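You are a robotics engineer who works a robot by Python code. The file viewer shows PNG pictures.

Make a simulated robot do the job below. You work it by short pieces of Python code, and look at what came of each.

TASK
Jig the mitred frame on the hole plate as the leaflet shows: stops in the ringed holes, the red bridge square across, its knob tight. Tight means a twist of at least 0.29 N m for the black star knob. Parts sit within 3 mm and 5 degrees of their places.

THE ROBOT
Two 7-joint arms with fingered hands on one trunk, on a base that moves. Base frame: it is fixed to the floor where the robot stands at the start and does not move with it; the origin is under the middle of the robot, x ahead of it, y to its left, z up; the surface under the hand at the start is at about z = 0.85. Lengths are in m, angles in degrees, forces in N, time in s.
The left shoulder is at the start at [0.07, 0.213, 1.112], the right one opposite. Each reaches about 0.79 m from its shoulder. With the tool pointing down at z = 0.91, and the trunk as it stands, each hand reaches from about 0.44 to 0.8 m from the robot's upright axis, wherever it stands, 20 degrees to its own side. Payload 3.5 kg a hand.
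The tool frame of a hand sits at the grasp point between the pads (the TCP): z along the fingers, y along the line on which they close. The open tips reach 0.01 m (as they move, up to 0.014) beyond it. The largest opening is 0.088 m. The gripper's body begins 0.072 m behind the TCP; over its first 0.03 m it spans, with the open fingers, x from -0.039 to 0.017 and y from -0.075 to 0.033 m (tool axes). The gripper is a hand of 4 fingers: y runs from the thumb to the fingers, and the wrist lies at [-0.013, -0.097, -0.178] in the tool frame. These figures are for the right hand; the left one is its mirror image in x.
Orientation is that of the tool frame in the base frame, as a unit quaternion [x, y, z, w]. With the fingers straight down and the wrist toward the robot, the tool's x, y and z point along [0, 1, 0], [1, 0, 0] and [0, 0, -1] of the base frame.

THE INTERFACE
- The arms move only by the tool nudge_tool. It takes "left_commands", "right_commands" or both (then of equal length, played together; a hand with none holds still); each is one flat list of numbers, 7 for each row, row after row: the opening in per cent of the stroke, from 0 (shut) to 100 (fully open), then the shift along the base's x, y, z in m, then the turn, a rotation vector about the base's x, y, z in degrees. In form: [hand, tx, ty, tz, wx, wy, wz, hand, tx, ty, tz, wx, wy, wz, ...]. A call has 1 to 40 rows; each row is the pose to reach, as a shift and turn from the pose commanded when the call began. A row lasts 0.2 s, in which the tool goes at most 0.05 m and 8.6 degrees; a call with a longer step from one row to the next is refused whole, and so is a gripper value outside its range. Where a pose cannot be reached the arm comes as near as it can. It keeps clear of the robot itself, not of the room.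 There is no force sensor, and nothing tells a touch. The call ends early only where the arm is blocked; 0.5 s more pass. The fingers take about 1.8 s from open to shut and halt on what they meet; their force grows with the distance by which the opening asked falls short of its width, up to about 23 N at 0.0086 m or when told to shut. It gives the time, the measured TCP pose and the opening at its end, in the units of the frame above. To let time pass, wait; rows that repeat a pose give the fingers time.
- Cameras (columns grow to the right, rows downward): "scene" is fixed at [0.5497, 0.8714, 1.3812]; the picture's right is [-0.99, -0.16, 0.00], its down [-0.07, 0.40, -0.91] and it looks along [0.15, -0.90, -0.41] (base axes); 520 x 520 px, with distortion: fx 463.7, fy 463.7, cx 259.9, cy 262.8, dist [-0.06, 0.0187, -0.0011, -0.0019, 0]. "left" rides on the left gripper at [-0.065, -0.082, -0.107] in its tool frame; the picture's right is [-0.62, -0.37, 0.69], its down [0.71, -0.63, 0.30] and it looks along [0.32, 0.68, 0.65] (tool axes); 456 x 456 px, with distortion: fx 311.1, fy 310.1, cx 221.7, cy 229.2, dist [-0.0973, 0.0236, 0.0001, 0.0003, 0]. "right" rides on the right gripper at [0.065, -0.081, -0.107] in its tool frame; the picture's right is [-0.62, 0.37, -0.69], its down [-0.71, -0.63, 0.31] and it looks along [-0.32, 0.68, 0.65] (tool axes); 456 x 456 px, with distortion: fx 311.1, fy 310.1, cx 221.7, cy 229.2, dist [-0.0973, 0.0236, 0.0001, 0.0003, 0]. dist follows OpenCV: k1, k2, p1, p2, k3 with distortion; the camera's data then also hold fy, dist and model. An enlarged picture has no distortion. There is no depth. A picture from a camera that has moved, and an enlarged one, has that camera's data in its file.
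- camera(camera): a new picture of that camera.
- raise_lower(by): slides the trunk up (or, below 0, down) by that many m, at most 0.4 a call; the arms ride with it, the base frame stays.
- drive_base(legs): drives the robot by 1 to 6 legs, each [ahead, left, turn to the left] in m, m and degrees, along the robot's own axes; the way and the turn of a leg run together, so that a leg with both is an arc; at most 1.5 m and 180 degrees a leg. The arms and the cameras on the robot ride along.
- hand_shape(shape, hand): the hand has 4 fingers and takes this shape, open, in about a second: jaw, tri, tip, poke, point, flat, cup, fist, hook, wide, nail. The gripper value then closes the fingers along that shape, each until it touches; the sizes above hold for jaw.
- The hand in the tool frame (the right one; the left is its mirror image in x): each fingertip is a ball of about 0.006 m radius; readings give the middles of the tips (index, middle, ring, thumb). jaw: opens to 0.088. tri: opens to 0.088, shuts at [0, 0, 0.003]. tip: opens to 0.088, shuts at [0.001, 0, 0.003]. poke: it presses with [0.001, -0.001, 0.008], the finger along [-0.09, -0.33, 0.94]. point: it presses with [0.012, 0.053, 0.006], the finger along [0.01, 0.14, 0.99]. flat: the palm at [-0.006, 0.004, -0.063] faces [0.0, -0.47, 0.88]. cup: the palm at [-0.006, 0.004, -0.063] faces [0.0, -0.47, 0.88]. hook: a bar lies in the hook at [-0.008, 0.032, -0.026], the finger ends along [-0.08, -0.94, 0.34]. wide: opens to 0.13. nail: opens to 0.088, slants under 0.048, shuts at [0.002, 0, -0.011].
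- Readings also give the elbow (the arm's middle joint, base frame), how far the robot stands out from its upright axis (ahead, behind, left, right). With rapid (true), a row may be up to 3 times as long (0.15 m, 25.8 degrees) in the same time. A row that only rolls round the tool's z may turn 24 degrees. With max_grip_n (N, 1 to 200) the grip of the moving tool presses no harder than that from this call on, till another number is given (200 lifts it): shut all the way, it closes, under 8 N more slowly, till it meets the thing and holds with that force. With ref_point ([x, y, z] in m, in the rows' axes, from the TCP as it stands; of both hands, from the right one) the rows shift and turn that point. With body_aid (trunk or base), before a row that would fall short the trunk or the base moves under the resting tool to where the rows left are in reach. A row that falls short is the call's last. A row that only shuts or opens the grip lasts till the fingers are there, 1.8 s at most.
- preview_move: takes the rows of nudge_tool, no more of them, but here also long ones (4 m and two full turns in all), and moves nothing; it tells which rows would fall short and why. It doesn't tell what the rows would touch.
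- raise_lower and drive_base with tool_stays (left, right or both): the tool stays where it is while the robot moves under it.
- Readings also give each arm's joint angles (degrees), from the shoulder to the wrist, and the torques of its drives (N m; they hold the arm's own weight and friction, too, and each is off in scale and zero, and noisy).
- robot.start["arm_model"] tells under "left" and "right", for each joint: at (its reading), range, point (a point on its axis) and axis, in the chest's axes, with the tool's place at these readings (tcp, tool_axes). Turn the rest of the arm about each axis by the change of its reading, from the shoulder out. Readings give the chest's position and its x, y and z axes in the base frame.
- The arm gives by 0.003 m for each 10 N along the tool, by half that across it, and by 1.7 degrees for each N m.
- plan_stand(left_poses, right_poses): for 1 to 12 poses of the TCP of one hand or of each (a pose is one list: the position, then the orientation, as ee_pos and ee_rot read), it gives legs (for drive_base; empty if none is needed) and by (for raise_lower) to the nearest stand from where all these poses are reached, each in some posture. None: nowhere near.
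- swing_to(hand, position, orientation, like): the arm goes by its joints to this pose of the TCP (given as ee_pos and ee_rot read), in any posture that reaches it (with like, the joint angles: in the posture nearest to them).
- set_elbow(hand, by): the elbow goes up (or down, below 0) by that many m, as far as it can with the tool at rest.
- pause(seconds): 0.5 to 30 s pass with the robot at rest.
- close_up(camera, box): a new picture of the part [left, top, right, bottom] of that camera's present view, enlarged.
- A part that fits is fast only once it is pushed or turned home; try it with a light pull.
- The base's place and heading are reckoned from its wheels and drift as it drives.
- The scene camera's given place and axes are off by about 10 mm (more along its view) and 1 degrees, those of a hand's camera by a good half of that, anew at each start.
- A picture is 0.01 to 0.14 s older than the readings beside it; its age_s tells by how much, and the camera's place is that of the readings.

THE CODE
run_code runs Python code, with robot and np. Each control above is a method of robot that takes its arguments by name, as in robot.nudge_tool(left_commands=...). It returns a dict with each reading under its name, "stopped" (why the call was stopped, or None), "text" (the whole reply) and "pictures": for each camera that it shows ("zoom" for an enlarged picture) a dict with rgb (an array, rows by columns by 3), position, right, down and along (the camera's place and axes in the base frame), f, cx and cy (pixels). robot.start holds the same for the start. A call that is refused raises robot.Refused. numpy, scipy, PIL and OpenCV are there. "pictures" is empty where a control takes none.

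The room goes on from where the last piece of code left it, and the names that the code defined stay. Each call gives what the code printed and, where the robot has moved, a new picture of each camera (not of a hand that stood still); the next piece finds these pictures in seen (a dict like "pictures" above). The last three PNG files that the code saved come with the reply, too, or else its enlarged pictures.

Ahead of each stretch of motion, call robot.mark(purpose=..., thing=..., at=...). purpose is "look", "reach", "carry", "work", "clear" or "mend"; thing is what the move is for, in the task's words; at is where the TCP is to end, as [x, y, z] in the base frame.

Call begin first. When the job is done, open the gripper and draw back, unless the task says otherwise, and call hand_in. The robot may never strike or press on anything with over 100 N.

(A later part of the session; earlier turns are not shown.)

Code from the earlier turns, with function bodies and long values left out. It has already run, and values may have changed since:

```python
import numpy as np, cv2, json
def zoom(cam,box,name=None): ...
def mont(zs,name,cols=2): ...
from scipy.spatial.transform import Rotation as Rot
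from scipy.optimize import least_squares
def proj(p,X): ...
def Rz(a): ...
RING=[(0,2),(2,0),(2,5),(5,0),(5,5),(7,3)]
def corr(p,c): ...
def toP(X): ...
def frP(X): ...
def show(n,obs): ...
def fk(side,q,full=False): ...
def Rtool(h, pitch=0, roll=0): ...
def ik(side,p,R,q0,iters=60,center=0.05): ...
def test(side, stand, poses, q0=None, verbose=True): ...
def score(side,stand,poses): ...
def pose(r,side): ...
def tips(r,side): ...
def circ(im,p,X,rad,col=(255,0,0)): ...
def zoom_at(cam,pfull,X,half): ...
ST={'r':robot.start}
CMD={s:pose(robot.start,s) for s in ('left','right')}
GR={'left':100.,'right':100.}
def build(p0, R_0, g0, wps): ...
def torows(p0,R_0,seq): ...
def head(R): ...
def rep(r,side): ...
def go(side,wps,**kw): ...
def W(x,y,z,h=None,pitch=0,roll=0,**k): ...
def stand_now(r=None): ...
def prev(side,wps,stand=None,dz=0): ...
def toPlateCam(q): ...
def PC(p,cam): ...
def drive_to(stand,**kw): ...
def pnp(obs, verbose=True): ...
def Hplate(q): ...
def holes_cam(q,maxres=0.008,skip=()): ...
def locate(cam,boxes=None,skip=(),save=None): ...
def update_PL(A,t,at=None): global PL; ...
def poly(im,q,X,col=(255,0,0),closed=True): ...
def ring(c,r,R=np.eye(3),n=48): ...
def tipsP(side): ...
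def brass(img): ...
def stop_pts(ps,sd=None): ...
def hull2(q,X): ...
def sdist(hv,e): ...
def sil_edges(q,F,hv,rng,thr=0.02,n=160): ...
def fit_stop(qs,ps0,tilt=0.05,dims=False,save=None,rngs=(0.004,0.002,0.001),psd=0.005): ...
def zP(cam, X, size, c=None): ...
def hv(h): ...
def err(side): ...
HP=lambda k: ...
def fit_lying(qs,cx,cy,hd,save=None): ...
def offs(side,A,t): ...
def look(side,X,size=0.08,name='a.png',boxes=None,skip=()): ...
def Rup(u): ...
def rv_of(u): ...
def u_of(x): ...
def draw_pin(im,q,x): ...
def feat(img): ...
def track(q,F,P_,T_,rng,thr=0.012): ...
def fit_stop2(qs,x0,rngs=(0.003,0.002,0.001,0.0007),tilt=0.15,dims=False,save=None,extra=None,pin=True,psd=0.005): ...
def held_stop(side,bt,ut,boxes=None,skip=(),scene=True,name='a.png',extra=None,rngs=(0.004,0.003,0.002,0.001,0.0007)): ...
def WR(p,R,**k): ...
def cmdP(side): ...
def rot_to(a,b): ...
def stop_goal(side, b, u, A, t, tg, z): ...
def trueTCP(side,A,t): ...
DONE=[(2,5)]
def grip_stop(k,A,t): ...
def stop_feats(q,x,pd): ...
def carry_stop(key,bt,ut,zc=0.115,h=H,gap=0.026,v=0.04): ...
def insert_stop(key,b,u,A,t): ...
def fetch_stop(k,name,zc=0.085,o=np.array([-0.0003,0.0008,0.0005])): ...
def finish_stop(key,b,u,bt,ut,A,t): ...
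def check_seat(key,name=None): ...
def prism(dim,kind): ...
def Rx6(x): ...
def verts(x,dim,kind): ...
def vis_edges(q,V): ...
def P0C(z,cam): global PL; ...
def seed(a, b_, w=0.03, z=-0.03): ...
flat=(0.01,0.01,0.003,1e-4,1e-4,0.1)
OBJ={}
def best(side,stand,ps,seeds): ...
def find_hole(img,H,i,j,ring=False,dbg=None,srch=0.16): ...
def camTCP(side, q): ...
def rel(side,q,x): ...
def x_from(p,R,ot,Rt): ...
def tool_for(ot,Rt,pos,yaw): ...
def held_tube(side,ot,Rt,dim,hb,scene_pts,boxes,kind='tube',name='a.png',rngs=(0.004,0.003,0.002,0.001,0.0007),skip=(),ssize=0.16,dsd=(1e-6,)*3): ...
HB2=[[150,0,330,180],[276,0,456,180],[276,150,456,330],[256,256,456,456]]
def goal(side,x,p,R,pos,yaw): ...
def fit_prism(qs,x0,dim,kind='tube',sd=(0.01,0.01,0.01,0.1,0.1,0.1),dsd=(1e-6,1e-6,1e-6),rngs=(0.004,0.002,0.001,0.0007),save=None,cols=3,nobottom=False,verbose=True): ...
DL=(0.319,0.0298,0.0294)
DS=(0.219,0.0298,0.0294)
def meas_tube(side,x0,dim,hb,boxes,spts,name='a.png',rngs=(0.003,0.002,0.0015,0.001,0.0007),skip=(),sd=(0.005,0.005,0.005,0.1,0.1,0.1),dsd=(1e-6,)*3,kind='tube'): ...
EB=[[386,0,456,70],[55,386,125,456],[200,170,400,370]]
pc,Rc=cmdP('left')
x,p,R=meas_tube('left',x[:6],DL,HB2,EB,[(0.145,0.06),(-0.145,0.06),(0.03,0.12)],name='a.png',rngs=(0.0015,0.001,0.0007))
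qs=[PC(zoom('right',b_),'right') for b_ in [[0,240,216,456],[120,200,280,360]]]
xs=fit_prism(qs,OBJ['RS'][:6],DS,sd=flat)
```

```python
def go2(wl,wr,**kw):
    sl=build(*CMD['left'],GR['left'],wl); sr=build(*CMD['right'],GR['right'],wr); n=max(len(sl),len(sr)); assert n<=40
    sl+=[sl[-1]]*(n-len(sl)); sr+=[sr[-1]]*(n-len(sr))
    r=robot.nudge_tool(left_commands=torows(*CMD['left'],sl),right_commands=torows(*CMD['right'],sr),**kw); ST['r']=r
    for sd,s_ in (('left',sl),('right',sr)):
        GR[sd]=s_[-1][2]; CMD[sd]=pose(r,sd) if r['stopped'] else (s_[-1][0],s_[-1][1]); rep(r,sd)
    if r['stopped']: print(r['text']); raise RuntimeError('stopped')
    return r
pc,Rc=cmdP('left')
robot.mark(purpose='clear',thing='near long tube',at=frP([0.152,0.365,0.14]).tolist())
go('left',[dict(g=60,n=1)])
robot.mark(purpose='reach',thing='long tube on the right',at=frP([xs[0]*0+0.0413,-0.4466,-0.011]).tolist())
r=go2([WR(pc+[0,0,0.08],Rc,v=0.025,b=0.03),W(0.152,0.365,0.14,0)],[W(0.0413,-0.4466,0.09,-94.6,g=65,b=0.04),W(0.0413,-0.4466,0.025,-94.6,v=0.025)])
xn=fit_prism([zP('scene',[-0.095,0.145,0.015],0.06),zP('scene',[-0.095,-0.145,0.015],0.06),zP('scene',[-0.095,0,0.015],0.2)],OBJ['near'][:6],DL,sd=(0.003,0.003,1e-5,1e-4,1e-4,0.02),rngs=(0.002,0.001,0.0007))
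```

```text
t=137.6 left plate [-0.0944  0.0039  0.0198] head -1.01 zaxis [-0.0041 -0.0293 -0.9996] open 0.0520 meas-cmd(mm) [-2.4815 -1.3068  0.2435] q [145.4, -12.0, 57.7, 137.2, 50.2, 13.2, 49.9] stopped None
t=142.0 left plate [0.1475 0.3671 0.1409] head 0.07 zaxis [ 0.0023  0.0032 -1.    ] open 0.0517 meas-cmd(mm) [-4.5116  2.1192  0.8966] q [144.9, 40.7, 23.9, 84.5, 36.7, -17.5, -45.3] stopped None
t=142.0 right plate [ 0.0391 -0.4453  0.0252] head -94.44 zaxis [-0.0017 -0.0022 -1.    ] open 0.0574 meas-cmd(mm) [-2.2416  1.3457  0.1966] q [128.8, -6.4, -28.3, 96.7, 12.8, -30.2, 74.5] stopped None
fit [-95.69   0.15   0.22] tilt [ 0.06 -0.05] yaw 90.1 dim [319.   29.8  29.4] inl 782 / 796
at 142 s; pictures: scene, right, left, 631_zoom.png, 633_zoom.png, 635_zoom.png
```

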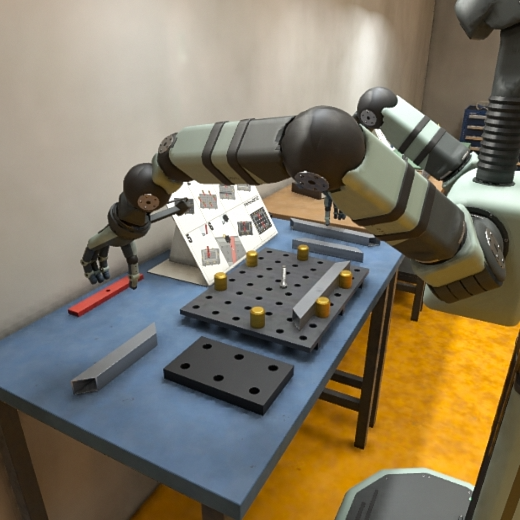

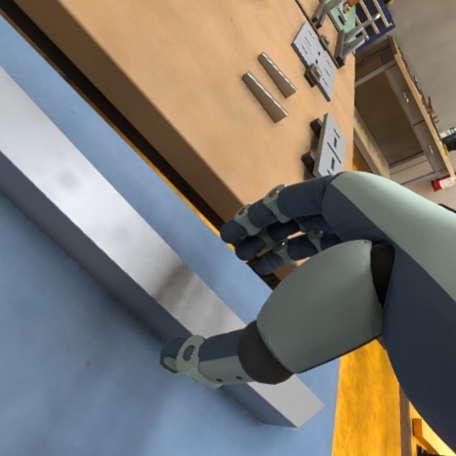

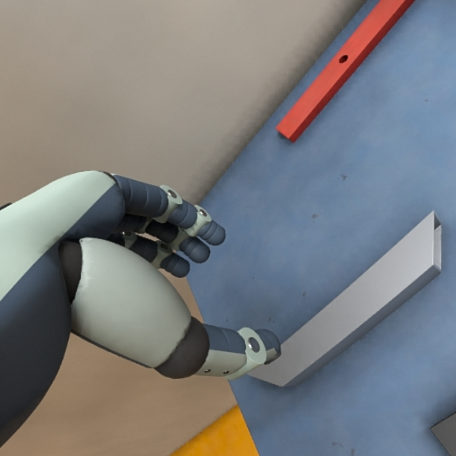

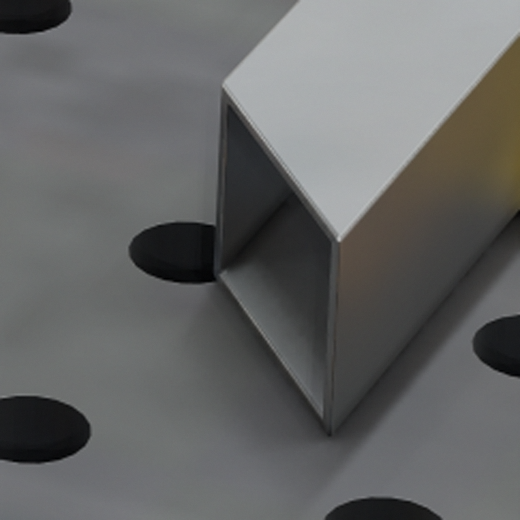

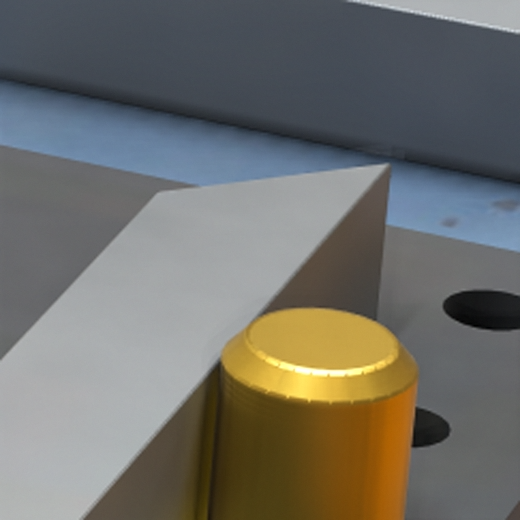

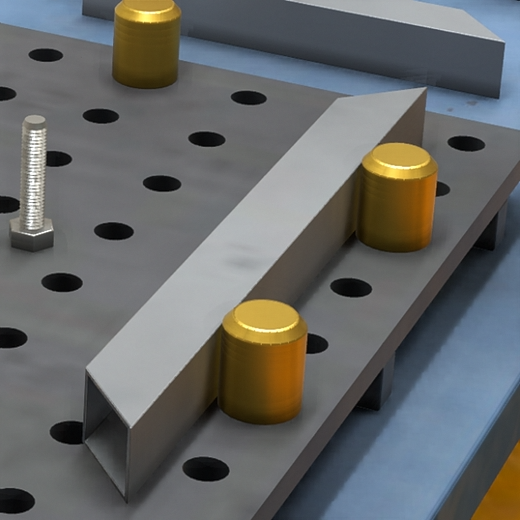

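```python
OBJ['near']=xn
qs=[PC(zoom('right',b_),'right') for b_ in [[0,60,200,260],[80,210,280,410],[220,330,340,450]]]
xr=fit_prism(qs,[0.0413,-0.4466,-0.0315,0,0,np.radians(175.4)],DL,sd=(0.01,0.01,0.005,0.003,0.003,0.02),save='a.png',rngs=(0.005,0.003,0.002,0.001,0.0007))
ot,Rt=rel('right',qs[0],xr); p,R=camTCP('right',qs[0]); print(ot*1000,np.degrees(xr[5])+90-360-head(R),(p-cmdP('right')[0])*1000)
ss=[zP('scene',[0.17,-0.46,-0.015],0.1),zP('scene',[-0.09,-0.44,-0.015],0.1),zP('scene',[0.04,-0.45,0.0],0.12)]
xs=fit_prism(ss,xr[:6],DL,sd=(0.01,0.01,0.0003,1e-4,1e-4,0.002))
ims=[]
for q in [ss[2],PC(zoom('right',[200,190,300,290]),'right'),PC(zoom('right',[140,310,240,410]),'right')]:
    im=q['rgb'].copy()
    for t_ in p+np.array(ST['r']['right_fingertips'])@R.T: circ(im,q,t_,0.006,(0,255,255))
    ims.append(im)
mont(ims,'b.png',3)
```

```text
fit [  41.28 -449.61  -31.71] tilt [-0.01 -0.02] yaw 175.35 dim [319.   29.8  29.4] inl 341 / 355
[ 3.4065  4.5009 56.8157] -0.11467185892679765 [-3.0243  1.8136  0.1063]
fit [  40.8  -449.88  -31.51] tilt [-0.01 -0.02] yaw 175.57 dim [319.   29.8  29.4] inl 508 / 519
at 142 s; pictures: a.png, b.png
```

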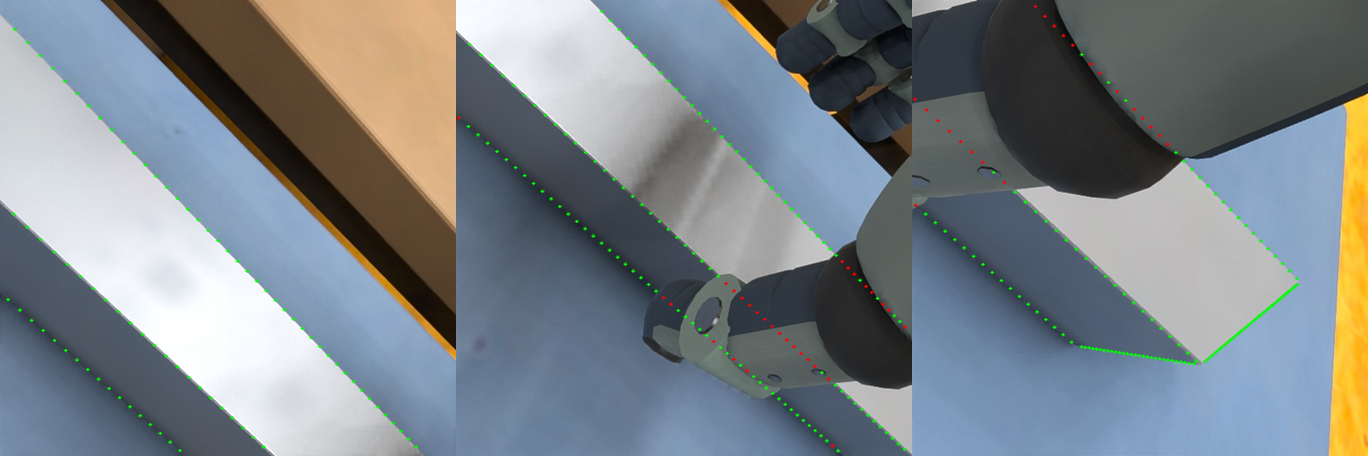

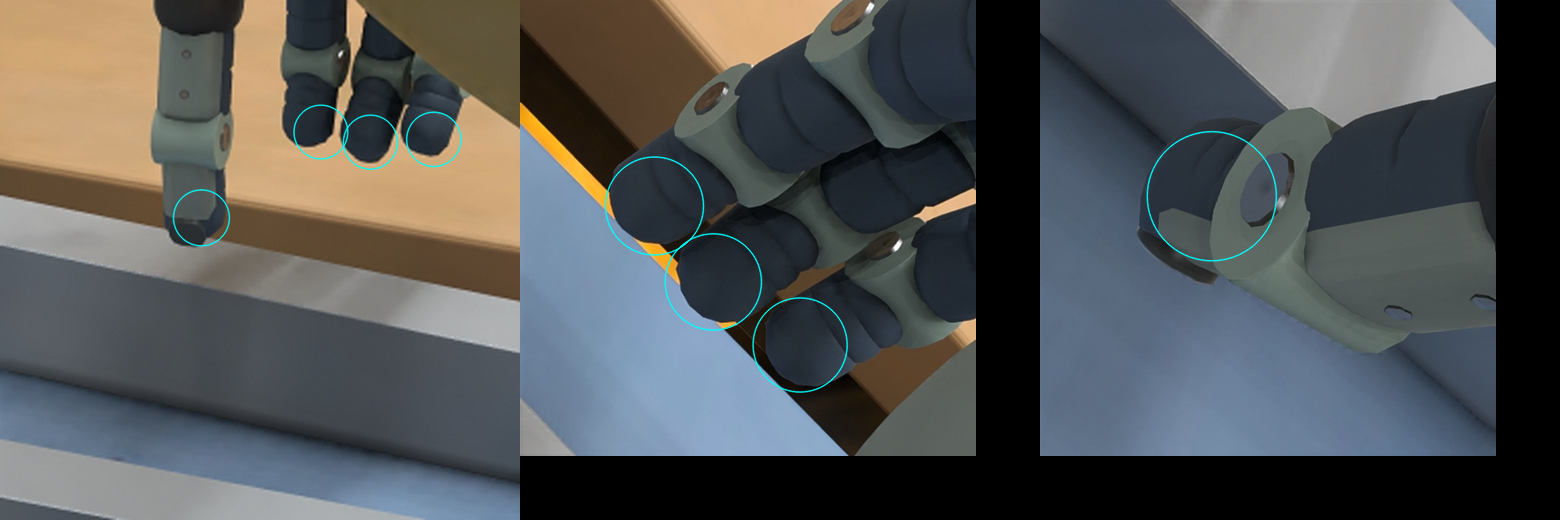

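```python
pc,Rc=cmdP('right'); want=np.array([0.0,0,0.0205]); g=pc+Rc@(ot-want)
r=go('right',[WR([g[0],g[1],pc[2]-0.012],Rc,v=0.013),WR(g,Rc,v=0.013)])
r=go('right',[dict(g=0,n=1)],max_grip_n=18); print(r['right_fingertips'])
robot.mark(purpose='carry',thing='long tube to the far stops',at=frP([0.0945,0,0.02]).tolist())
r=go('right',[WR(g+[0,0,0.02],Rc,v=0.01)]); print(r['right_fingertips'])
qs=[PC(zoom('right',b_),'right') for b_ in [[0,20,200,220],[56,170,256,370],[250,336,400,456]]]; p,R=camTCP('right',qs[0])
xr=fit_prism(qs,x_from(p,R,want,Rt),DL,sd=(0.005,0.005,0.005,0.1,0.1,0.1),save='a.png',rngs=(0.006,0.004,0.003,0.002,0.001,0.0007))
ot,Rt=rel('right',qs[0],xr); print(ot*1000)
```

```text
t=143.1 right plate [ 0.0431 -0.45   -0.012 ] head -94.56 zaxis [-0.002  -0.0002 -1.    ] open 0.0574 meas-cmd(mm) [-1.2443  1.3436 -0.6877] q [123.4, -4.3, -27.2, 94.2, 13.5, -27.3, 76.3] stopped None
t=145.2 right plate [ 0.0438 -0.4498 -0.0122] head -94.33 zaxis [ 0.0002 -0.002  -1.    ] open 0.0232 meas-cmd(mm) [-0.581   1.5672 -0.8877] q [123.3, -4.3, -27.2, 94.1, 13.5, -27.2, 76.2] stopped None
[[0.0036, 0.0171, 0.0033], [-0.0086, 0.0168, 0.0033], [-0.0222, 0.0164, 0.0009], [0.0005, -0.0202, 0.002]]
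t=146.1 right plate [ 0.0416 -0.4506  0.0094] head -94.44 zaxis [ 0.  0. -1.] open 0.0220 meas-cmd(mm) [-2.7286  0.7379  0.7123] q [126.3, -5.0, -27.8, 95.1, 13.4, -29.0, 74.8] stopped None
[[0.0036, 0.0171, 0.0033], [-0.0086, 0.0168, 0.0033], [-0.0231, 0.0164, -0.0003], [0.0015, -0.0201, 0.0024]]
fit [  40.69 -448.13  -10.86] tilt [-0.06  0.8 ] yaw 172.64 dim [319.   29.8  29.4] inl 311 / 317
[-0.7876 -1.201  19.7499]
at 146 s; pictures: scene, right, a.png
```

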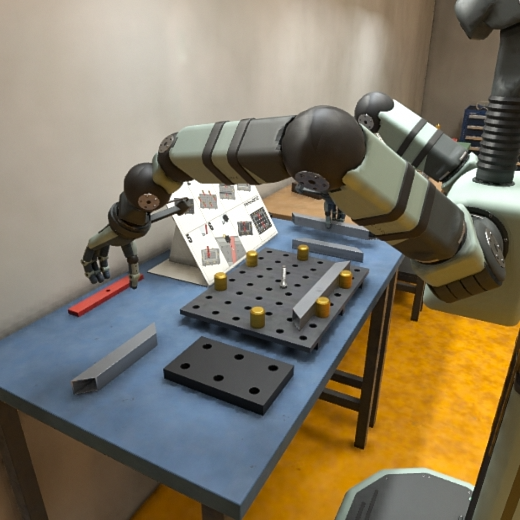

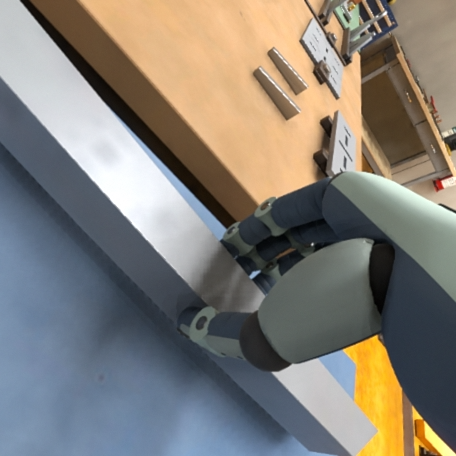

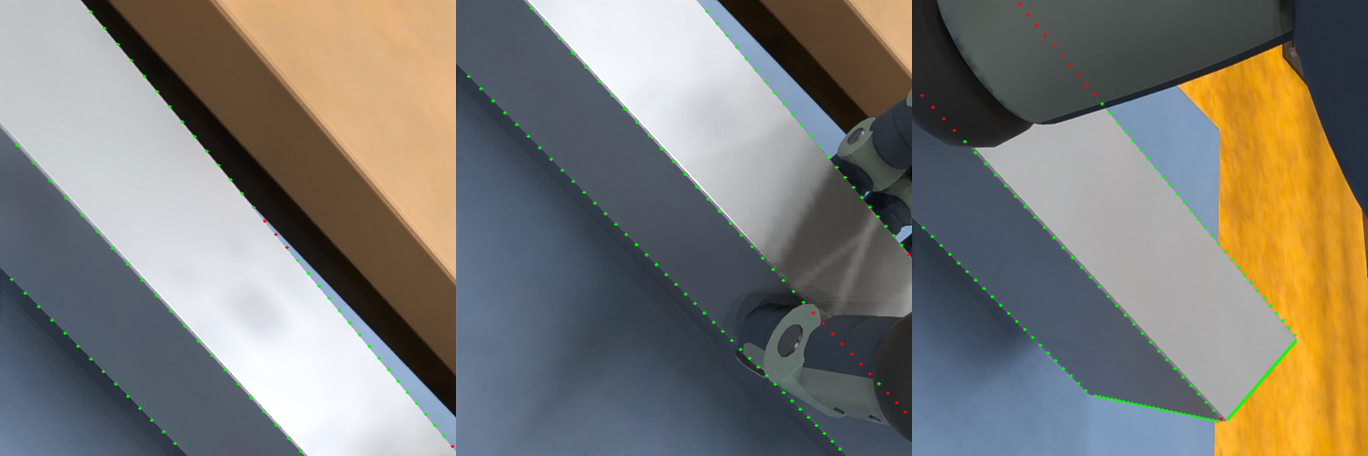

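```python
pg,Rg=tool_for(ot,Rt,[0.0895,-0.001,0.009],-90); pc,Rc=cmdP('right')
Rm=Rot.from_rotvec(Rot.from_matrix(Rg@Rc.T).as_rotvec()*0.7).as_matrix()@Rc
r=go('right',[WR([pc[0]-0.005,pc[1]+0.01,0.1],Rc,v=0.028,b=0.035),WR([0.04,-0.2,0.105],Rm,v=0.036,w=7,b=0.08),WR([pg[0]-0.004,pg[1],0.1],Rg,v=0.036,b=0.03),WR(pg+[0,0,0.03],Rg,v=0.02),WR(pg,Rg,v=0.014)]); print(r['right_fingertips'])
```

```text
t=151.8 right plate [0.0892 0.0026 0.0289] head 2.62 zaxis [-0.0049  0.0106 -0.9999] open 0.0218 meas-cmd(mm) [-1.5327  2.9982  0.1393] q [137.7, -12.8, 31.5, 100.5, 26.4, -0.5, 16.2] stopped None
[[0.0036, 0.0171, 0.0033], [-0.0083, 0.0175, 0.0038], [-0.0231, 0.0164, -0.0003], [-0.0009, -0.0197, 0.002]]
at 152 s; pictures: scene, right
```

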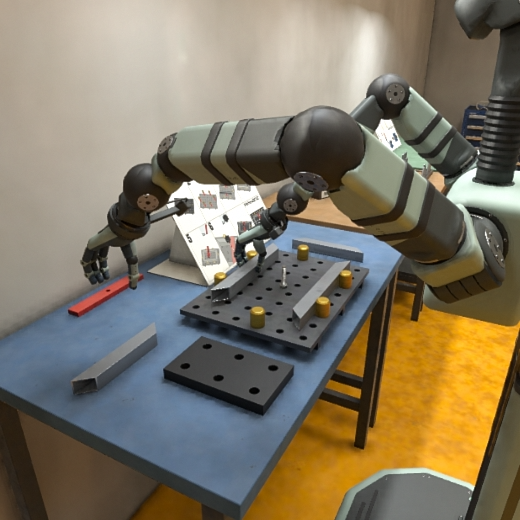

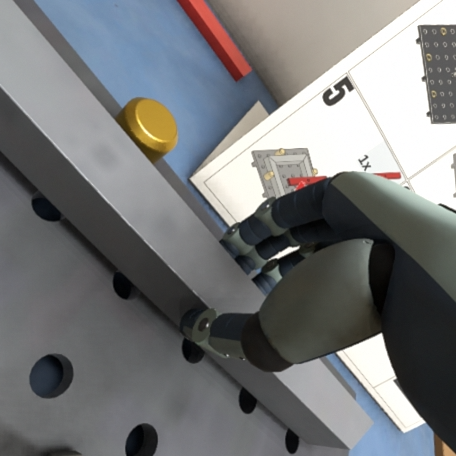

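```python
HR=0.0080
def pnp_edges(qs,occ=(),c0=np.zeros(6),rngs=(0.003,0.002,0.001,0.0005),save=None,prior=(0.004,0.006)):
    c=np.array(c0,float); a=np.linspace(0,2*np.pi,40,endpoint=False); cs=np.c_[np.cos(a),np.sin(a),0*a]; tn=np.c_[-np.sin(a),np.cos(a),0*a]
    keys=[(i,j) for i in range(8) for j in range(6) if (i,j) not in RING]
    PA=np.concatenate([HP(k)+HR*cs for k in keys]); TA=np.tile(tn,(len(keys),1)); NA=np.tile(cs,(len(keys),1))
    Gs=[cv2.GaussianBlur(np.log(q['rgb'].astype(np.float32).sum(2)+40),(0,0),0.9) for q in qs]
    for rg in rngs:
        D=[]
        for q0,G in zip(qs,Gs):
            q=corr(q0,c); dep=(PA-q['position'])@q['along']; m=dep>0.04; uv=np.full((len(PA),2),-1.); uv[m]=proj(q,PA[m]); m&=(uv.min(1)>3)&(uv.max(1)<G.shape[0]-4)
            for V in occ:
                Vd=(V-q['position'])@q['along']
                if Vd.min()>0.01: m&=sdist(hull2(q,V),uv)>3
            if m.sum()==0: continue
            P_=PA[m]; uv=uv[m]; t_=proj(q,P_+1e-4*TA[m])-uv; n=np.c_[t_[:,1],-t_[:,0]]; n/=np.linalg.norm(n,axis=1)[:,None]
            n*=np.sign(((proj(q,P_+1e-4*NA[m])-uv)*n).sum(1))[:,None]; k=q['f']/dep[m]
            o=np.linspace(-1,1,41)[None,:]*np.maximum(rg*k*np.abs(((proj(q,P_+1e-4*NA[m])-uv)*n).sum(1))/(1e-4*k),2.5)[:,None]
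            s=(uv[:,None]+o[...,None]*n[:,None]).astype(np.float32); v=cv2.remap(G,s[...,0],s[...,1],cv2.INTER_CUBIC,borderMode=cv2.BORDER_REPLICATE)
            g=np.gradient(v,axis=1)/(o[:,1]-o[:,0])[:,None]; gg=np.clip(g,0,0.12)+1e-3*g
            mx=(gg*np.exp(-0.5*np.linspace(-1,1,41)**2)).argmax(1); E=uv.copy(); ok=np.ones(len(uv),bool)
            for j in range(len(uv)):
                lo=np.abs(o[j]-o[j,mx[j]])<2.0; m2=np.where(lo)[0][g[j,lo].argmax()]
                if g[j,m2]<0.03 or m2 in (0,40): ok[j]=False; continue
                w=np.clip(g[j],0,None)**2*(np.abs(o[j]-o[j,m2])<2.0); E[j]=uv[j]+n[j]*(w*o[j]).sum()/w.sum()
            D.append((q0,P_[ok],E[ok],n[ok]))
        f=lambda y:np.concatenate([((proj(corr(q,y),P_)-E)*n).sum(1)/0.5 for q,P_,E,n in D if len(P_)]+[y[:3]/prior[0],y[3:]/prior[1]])
        s=least_squares(f,c,x_scale=0.002,loss='cauchy',f_scale=max(1,rg/0.0005)); c=s.x
    sd=np.sqrt(np.diag(np.linalg.inv(s.jac.T@s.jac)))
    print('edges',int((np.abs(s.fun)<2).sum()),'/',len(s.fun),'d mm',c[:3]*1000,'deg',np.degrees(c[3:]),'sd',sd[:3]*1000)
    if save:
        ims=[]
        for q,P_,E,n in D:
            im=q['rgb'].copy()
            if len(P_):
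                uv=proj(corr(q,c),P_); d=np.abs(((uv-E)*n).sum(1))
                for e,dd_ in zip(uv,d): cv2.circle(im,tuple(np.round(e*16).astype(int)),16,(0,255,0) if dd_<1 else (255,0,0),-1,cv2.LINE_AA,4)
            ims.append(im)
        mont(ims,save,min(3,len(ims)))
    return c
def occl(extra=()):
    o=[stop_pts([*HP(k),0,0]) for k in RING]+[np.r_[ring([0,0,0],0.01),ring([0,0,0.053],0.005)]]
    for k,dm in (('near',DL),('far',DL),('right',DS),('left',DS)):
        if k in OBJ:
            V=verts(OBJ[k],dm,'tube')
            for s_ in range(4):
                a0,a1=s_/4,(s_+1)/4; o.append(np.array([V[i]*(1-a)+V[j]*a for i,j in ((0,3),(1,2),(4,7),(5,6)) for a in (a0,a1)]))
    for V in extra:
        for s_ in range(4):
            a0,a1=s_/4,(s_+1)/4; o.append(np.array([V[i]*(1-a)+V[j]*a for i,j in ((0,3),(1,2),(4,7),(5,6)) for a in (a0,a1)]))
    return o
def meas2(side,ot,Rt,dim,hb,boxes,spts,name='a.png',hname=None,rngs=(0.003,0.002,0.0015,0.001,0.0007),kind='tube',dsd=(1e-6,)*3,crng=(0.004,0.003,0.002,0.001,0.0005)):
    hq=[PC(zoom(side,b_),side) for b_ in hb]; p,R=camTCP(side,hq[0])
    c=pnp_edges(hq,occl([verts(x_from(p,R,ot,Rt),dim,kind)]),save=hname,rngs=crng)
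    qs=[corr(PC(zoom(side,b_),side),c) for b_ in boxes]; p,R=camTCP(side,qs[0]); x0=x_from(p,R,ot,Rt)
    xh=fit_prism(qs,x0,dim,kind=kind,sd=(0.005,0.005,0.005,0.1,0.1,0.1),rngs=rngs)
    ss=[zP('scene',xh[:3]+Rx6(xh)@[s_,0,0.015],sz) for s_,sz in spts]
    x=fit_prism(qs+ss,xh[:6],dim,kind=kind,sd=(0.005,0.005,0.005,0.1,0.1,0.1),dsd=dsd,save=name,rngs=rngs)
    ot,Rt=rel(side,qs[0],x); print('in tool',ot*1000,'tcp-cmd',(p-cmdP(side)[0])*1000); return x,ot,Rt,p,R
RHB=[[0,170,150,320],[0,306,150,456],[110,306,260,456],[200,336,320,456]]; RTB=[[0,20,200,220],[56,170,256,370],[290,366,380,456]]
x,ot,Rt,p,R=meas2('right',ot,Rt,DL,RHB,RTB,[(0.145,0.06),(-0.145,0.06),(-0.04,0.14)],hname='b.png')
```

```text
edges 219 / 240 d mm [ 0.3284  1.9958 -0.1147] deg [-0.1331  0.1039 -0.0464] sd [0.0982 0.1441 0.0867]
fit [87.6  -1.59  8.74] tilt [0.8  0.31] yaw -88.33 dim [319.   29.8  29.4] inl 292 / 292
fit [88.55 -4.26  7.28] tilt [0.75 0.32] yaw -88.32 dim [319.   29.8  29.4] inl 877 / 934
in tool [-3.7258 -0.2614 21.7942] tcp-cmd [-1.965  -0.3222  0.3516]
at 152 s; pictures: b.png, a.png
```

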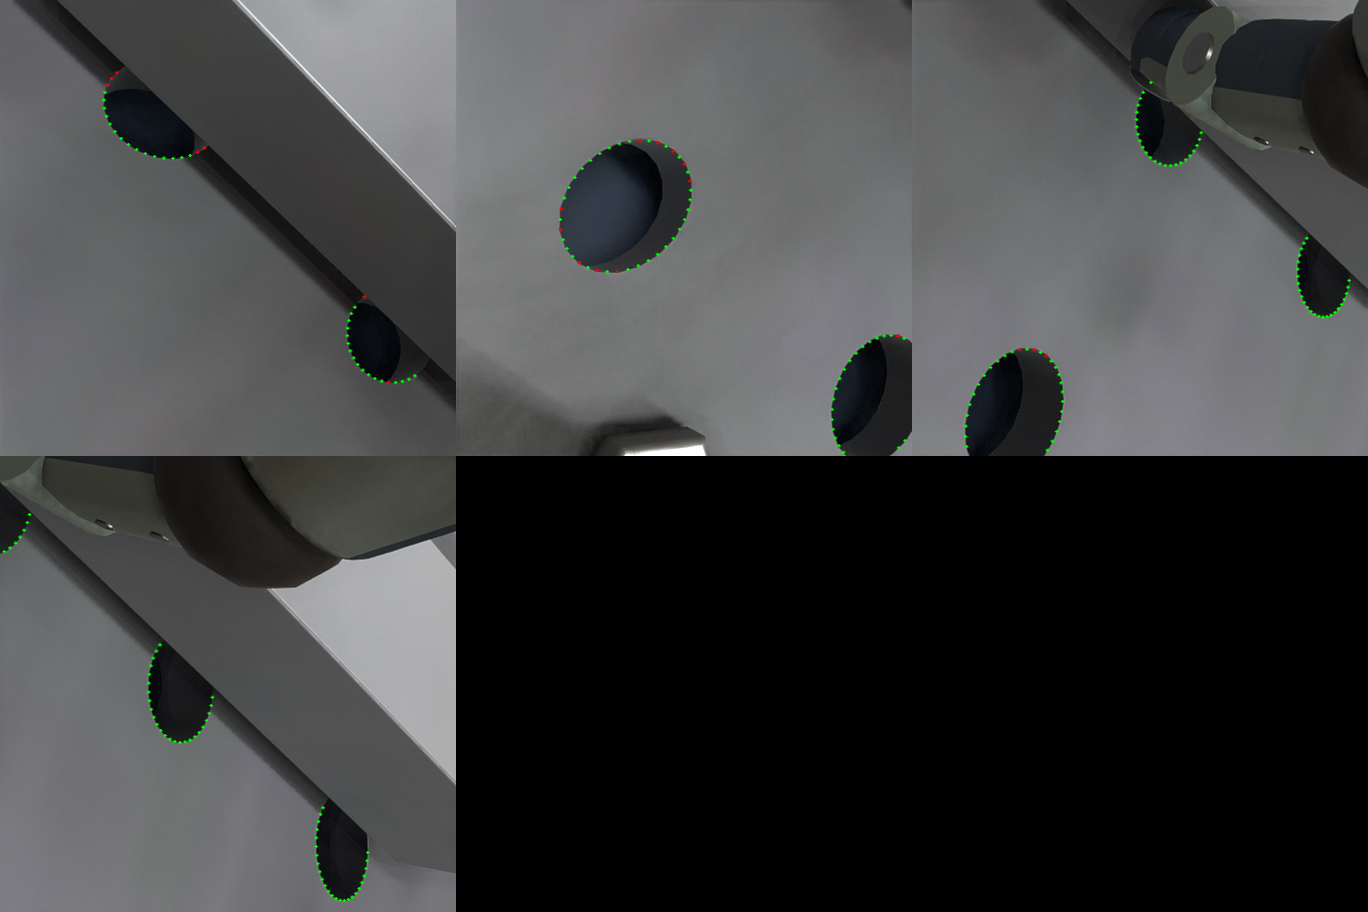

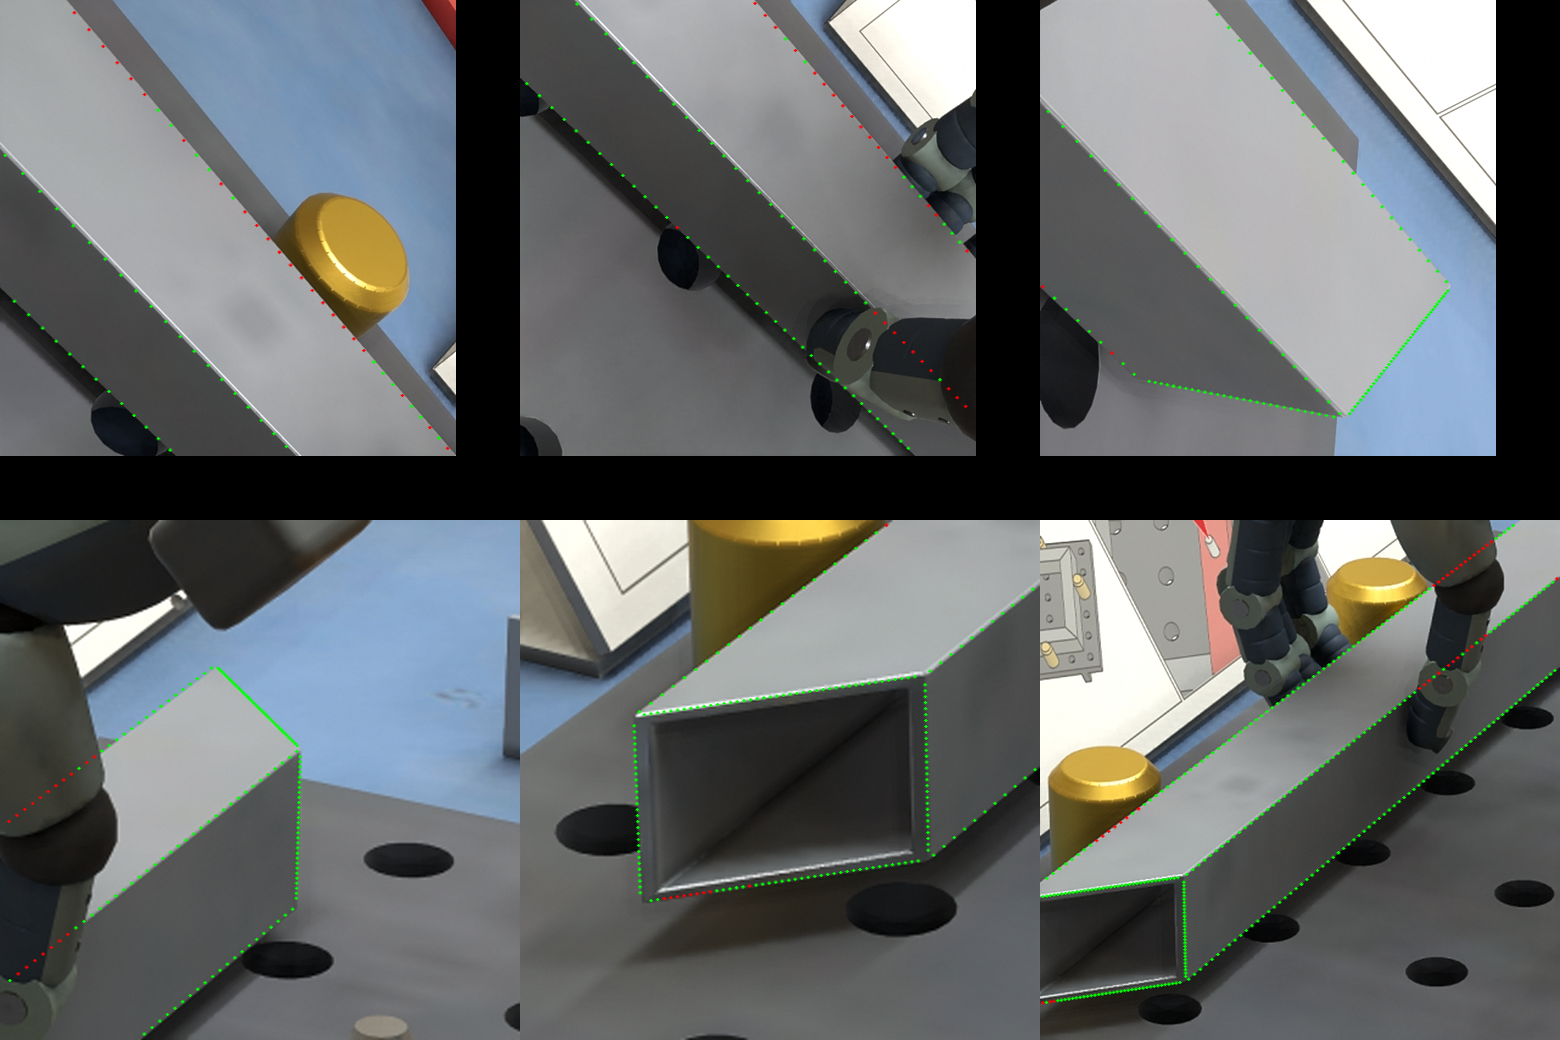

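```python
DL=(0.319,0.030,0.0298); DS=(0.219,0.030,0.0298)
pn,Rn=goal('right',x,p,R,[0.094,0,0.0018],-90)
r=go('right',[WR(pn,Rn,v=0.005)])
SP=[(0.145,0.06),(-0.145,0.06),(-0.04,0.14)]
x,ot,Rt,p,R=meas2('right',ot,Rt,DL,RHB,RTB,SP,rngs=(0.002,0.0015,0.001,0.0007))
```

```text
t=152.7 right plate [0.0937 0.0054 0.0229] head 1.63 zaxis [ 0.0005 -0.0028 -1.    ] open 0.0218 meas-cmd(mm) [-2.4264  1.2505 -0.3298] q [134.7, -12.3, 34.4, 97.9, 31.6, -0.3, 15.3] stopped None
edges 219 / 242 d mm [0.8208 0.4015 0.4064] deg [-0.1526  0.088  -0.012 ] sd [0.0971 0.1507 0.0847]
fit [93.67  0.26  1.08] tilt [ 0.19 -0.14] yaw -90.16 dim [319.   30.   29.8] inl 294 / 294
fit [94.47 -1.32 -0.02] tilt [ 0.08 -0.26] yaw -90.27 dim [319.   30.   29.8] inl 912 / 924
in tool [-4.3731  0.4084 22.7899] tcp-cmd [-2.19   -0.9751 -0.4832]
at 153 s; pictures: scene, right, a.png
```

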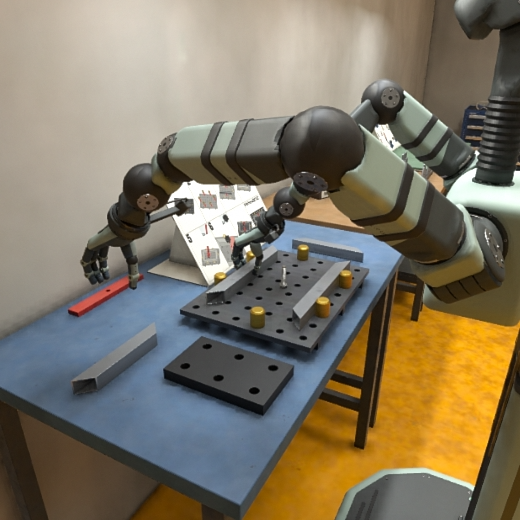

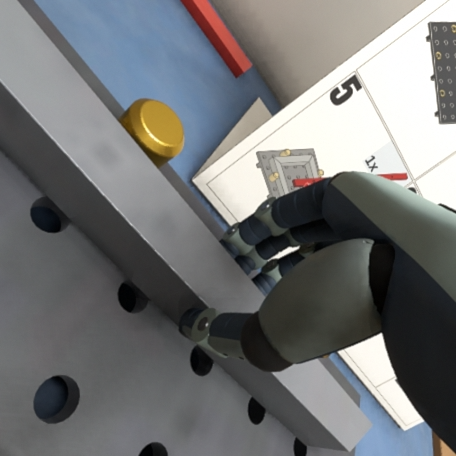

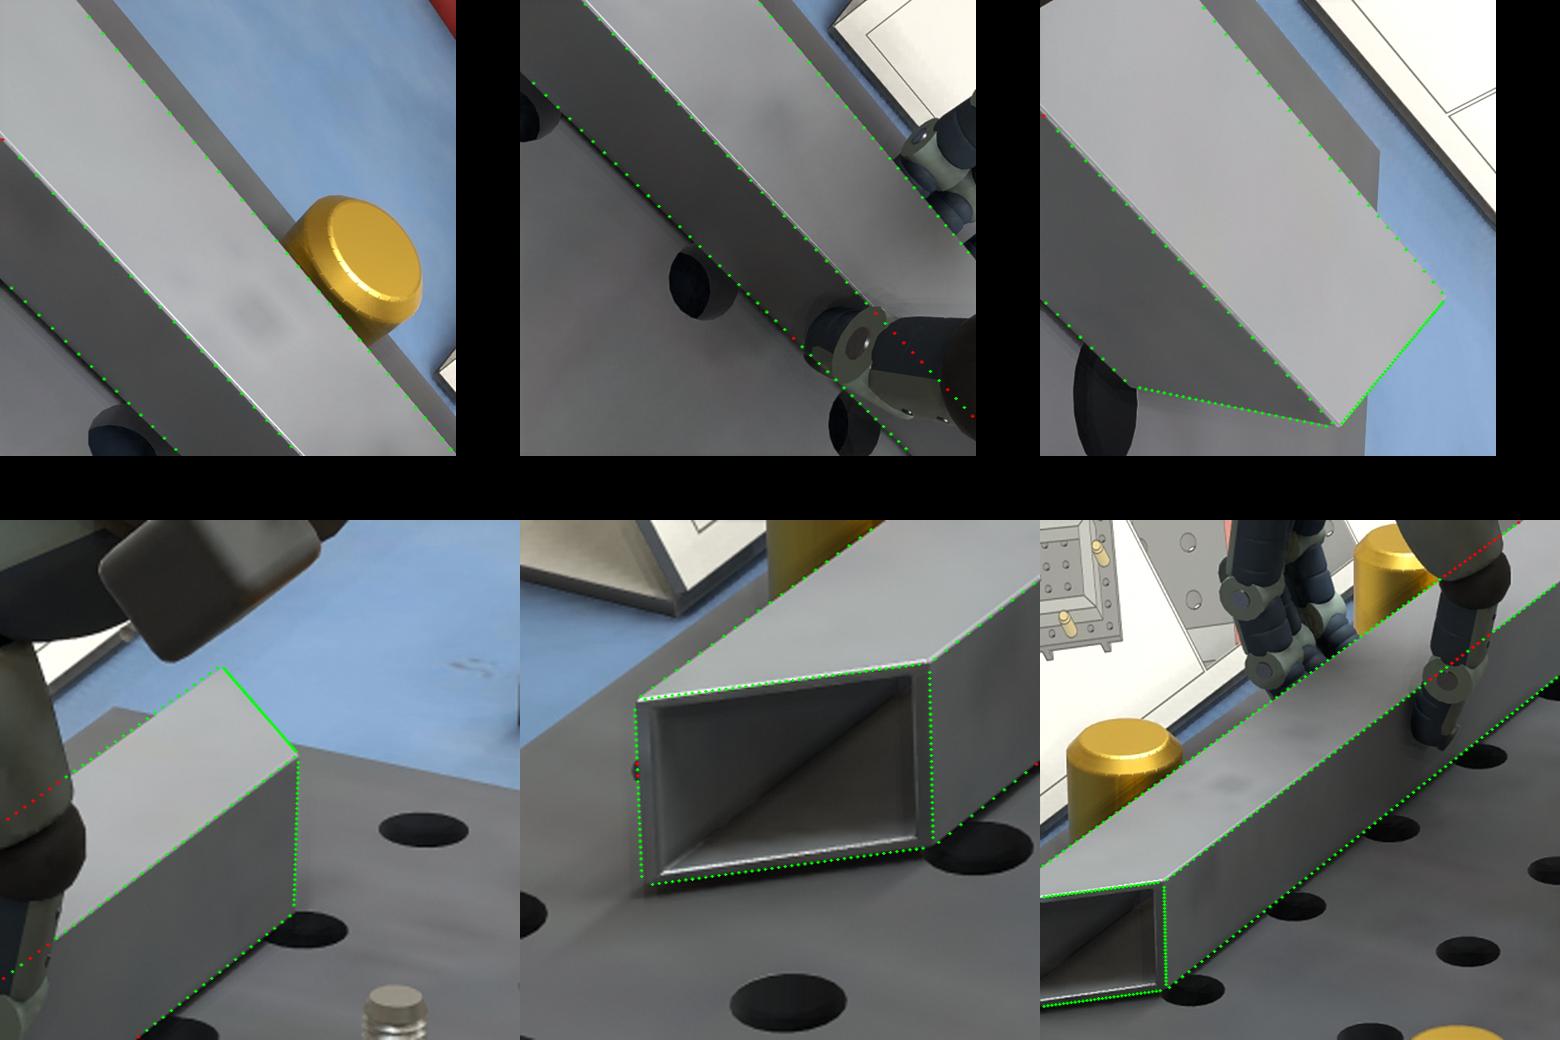

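```python
xm=x.copy(); xm[:3]=[0.0942,-0.0007,0.0005]
pn,Rn=goal('right',xm,p,R,[0.0957,0,0.0003],-90); p2,_=goal('right',xm,p,R,[0.096,0,-0.001],-90)
r=go('right',[WR(pn,Rn,n=1),WR(p2,Rn,n=1)])
x,ot,Rt,p,R=meas2('right',ot,Rt,DL,RHB,RTB,SP,rngs=(0.002,0.0015,0.001,0.0007))
def scene_flat(x0,dim,spts,z=0.0,save=None):
    x0=np.r_[x0[:2],z,0,0,x0[5]]
    return fit_prism([zP('scene',x0[:3]+Rx6(x0)@[s_,0,0.015],sz) for s_,sz in spts],x0,dim,sd=(0.003,0.003,1e-5,1e-5,1e-5,0.02),rngs=(0.002,0.001,0.0007),save=save)
xf=scene_flat(x,DL,SP); xn=scene_flat(OBJ['near'],DL,SP)
```

```text
t=153.2 right plate [0.0959 0.0073 0.0232] head 1.63 zaxis [ 0.0005 -0.0028 -1.    ] open 0.0218 meas-cmd(mm) [-2.1015  2.4234  1.4749] q [134.4, -12.5, 34.3, 97.2, 31.6, -0.6, 15.1] stopped None
edges 242 / 278 d mm [ 0.5241  2.5029 -0.0376] deg [-0.1402  0.0093  0.0455] sd [0.1042 0.1568 0.0919]
fit [95.48  1.77  1.2 ] tilt [ 0.21 -0.14] yaw -90.37 dim [319.   30.   29.8] inl 293 / 296
fit [96.24  0.2   0.08] tilt [ 0.08 -0.22] yaw -90.44 dim [319.   30.   29.8] inl 906 / 916
in tool [-4.3194  0.3772 22.8427] tcp-cmd [-2.2546 -0.2489  1.177 ]
fit [96.28  0.01 -0.  ] tilt [ 0. -0.] yaw -90.45 dim [319.   30.   29.8] inl 606 / 626
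fit [-95.84   0.51  -0.  ] tilt [0. 0.] yaw 90.1 dim [319.   30.   29.8] inl 627 / 640
at 153 s; pictures: scene, a.png
```

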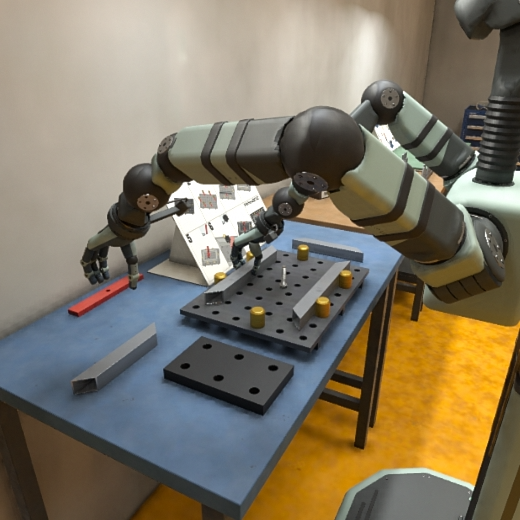

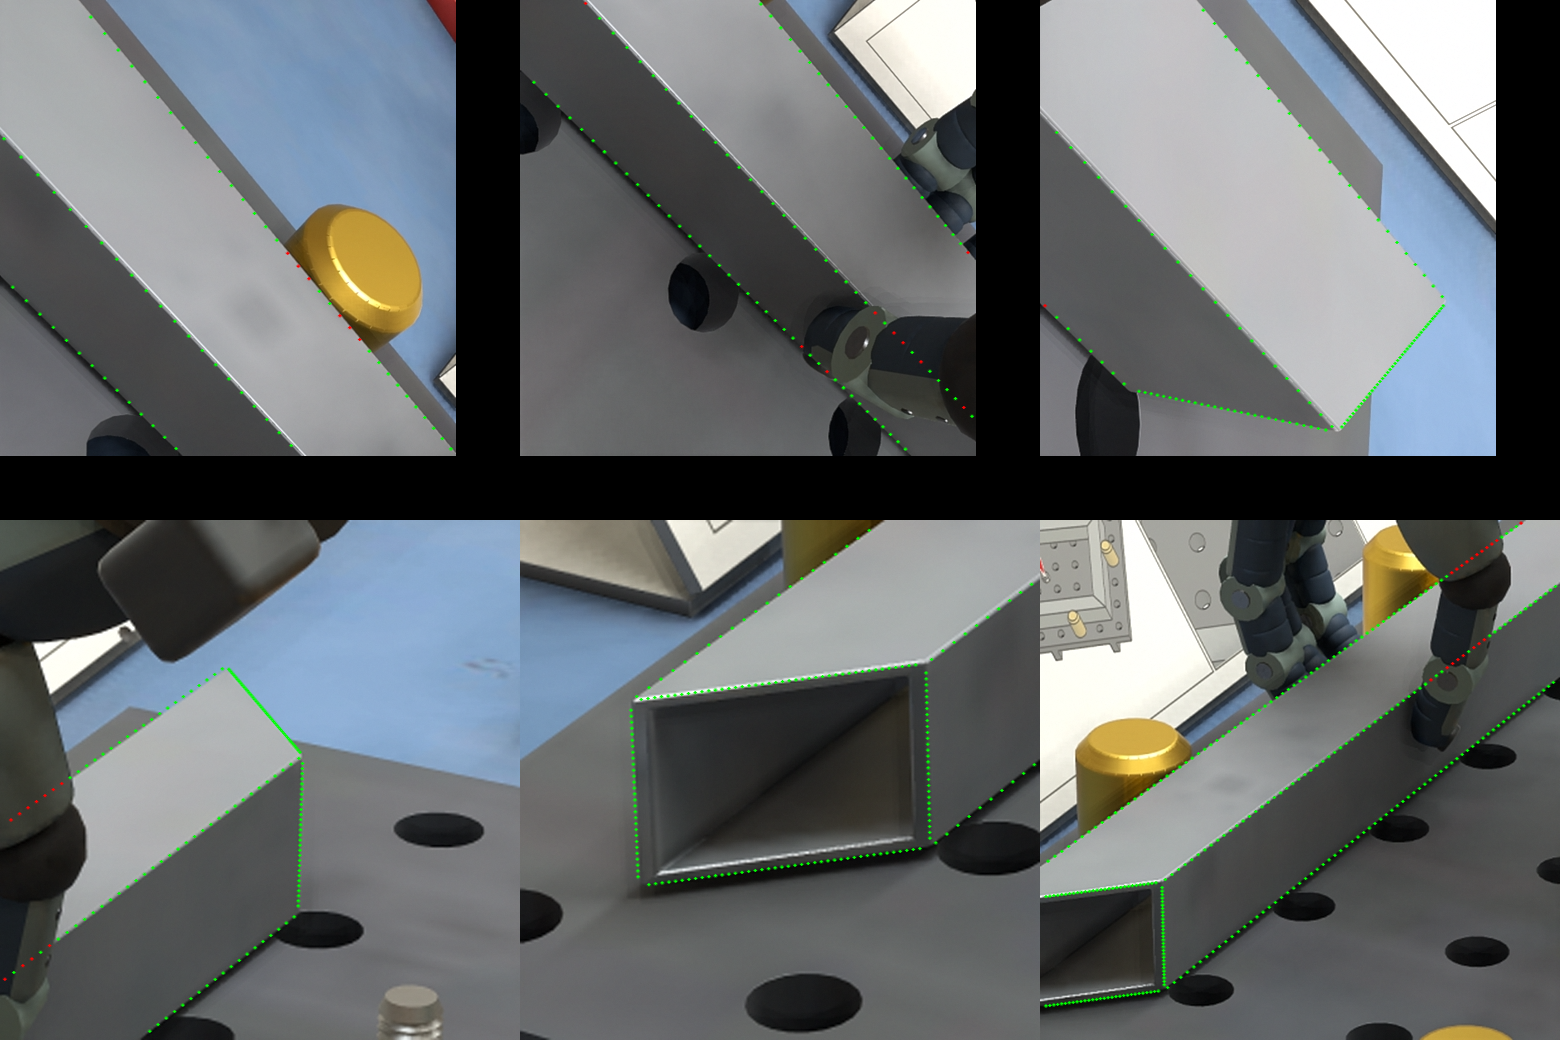

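```python
pc,Rc=cmdP('right')
r=go('right',[WR(pc+[-0.001,0.0002,0.0004],Rz(0.7)@Rc,n=1)])
xf=scene_flat(xf,DL,SP)
for k in DONE: check_seat(k)
```

```text
t=153.7 right plate [0.0953 0.0067 0.0221] head 2.04 zaxis [-0.0006 -0.0044 -1.    ] open 0.0218 meas-cmd(mm) [-1.7318  1.5889 -0.0251] q [134.4, -12.4, 34.2, 97.3, 31.2, -0.5, 14.7] stopped None
fit [95.78  0.41 -0.  ] tilt [ 0. -0.] yaw -90.38 dim [319.   30.   29.8] inl 623 / 630
(2, 5) base (on ray) [-0.2485 -0.1616 -0.3367] tilt [-0.0081 -0.0032] 74
(7, 3) base (on ray) [-0.0477 -0.0192 -0.1208] tilt [-0.0059 -0.006 ] 156
(5, 5) base (on ray) [ 0.0119  0.0065 -0.5834] tilt [-0.0047 -0.0137] 49
(5, 0) base (on ray) [-0.7722 -0.2216 -0.044 ] tilt [-0.0099 -0.0029] 116
(2, 0) base (on ray) [-0.8002 -0.2722 -0.0929] tilt [-0.0133 -0.0049] 114
(0, 2) base (on ray) [-0.3809 -0.2019 -0.4064] tilt [-0.0078 -0.0024] 154
at 154 s; pictures: scene, 726_zoom.png, 728_zoom.png, 730_zoom.png
```

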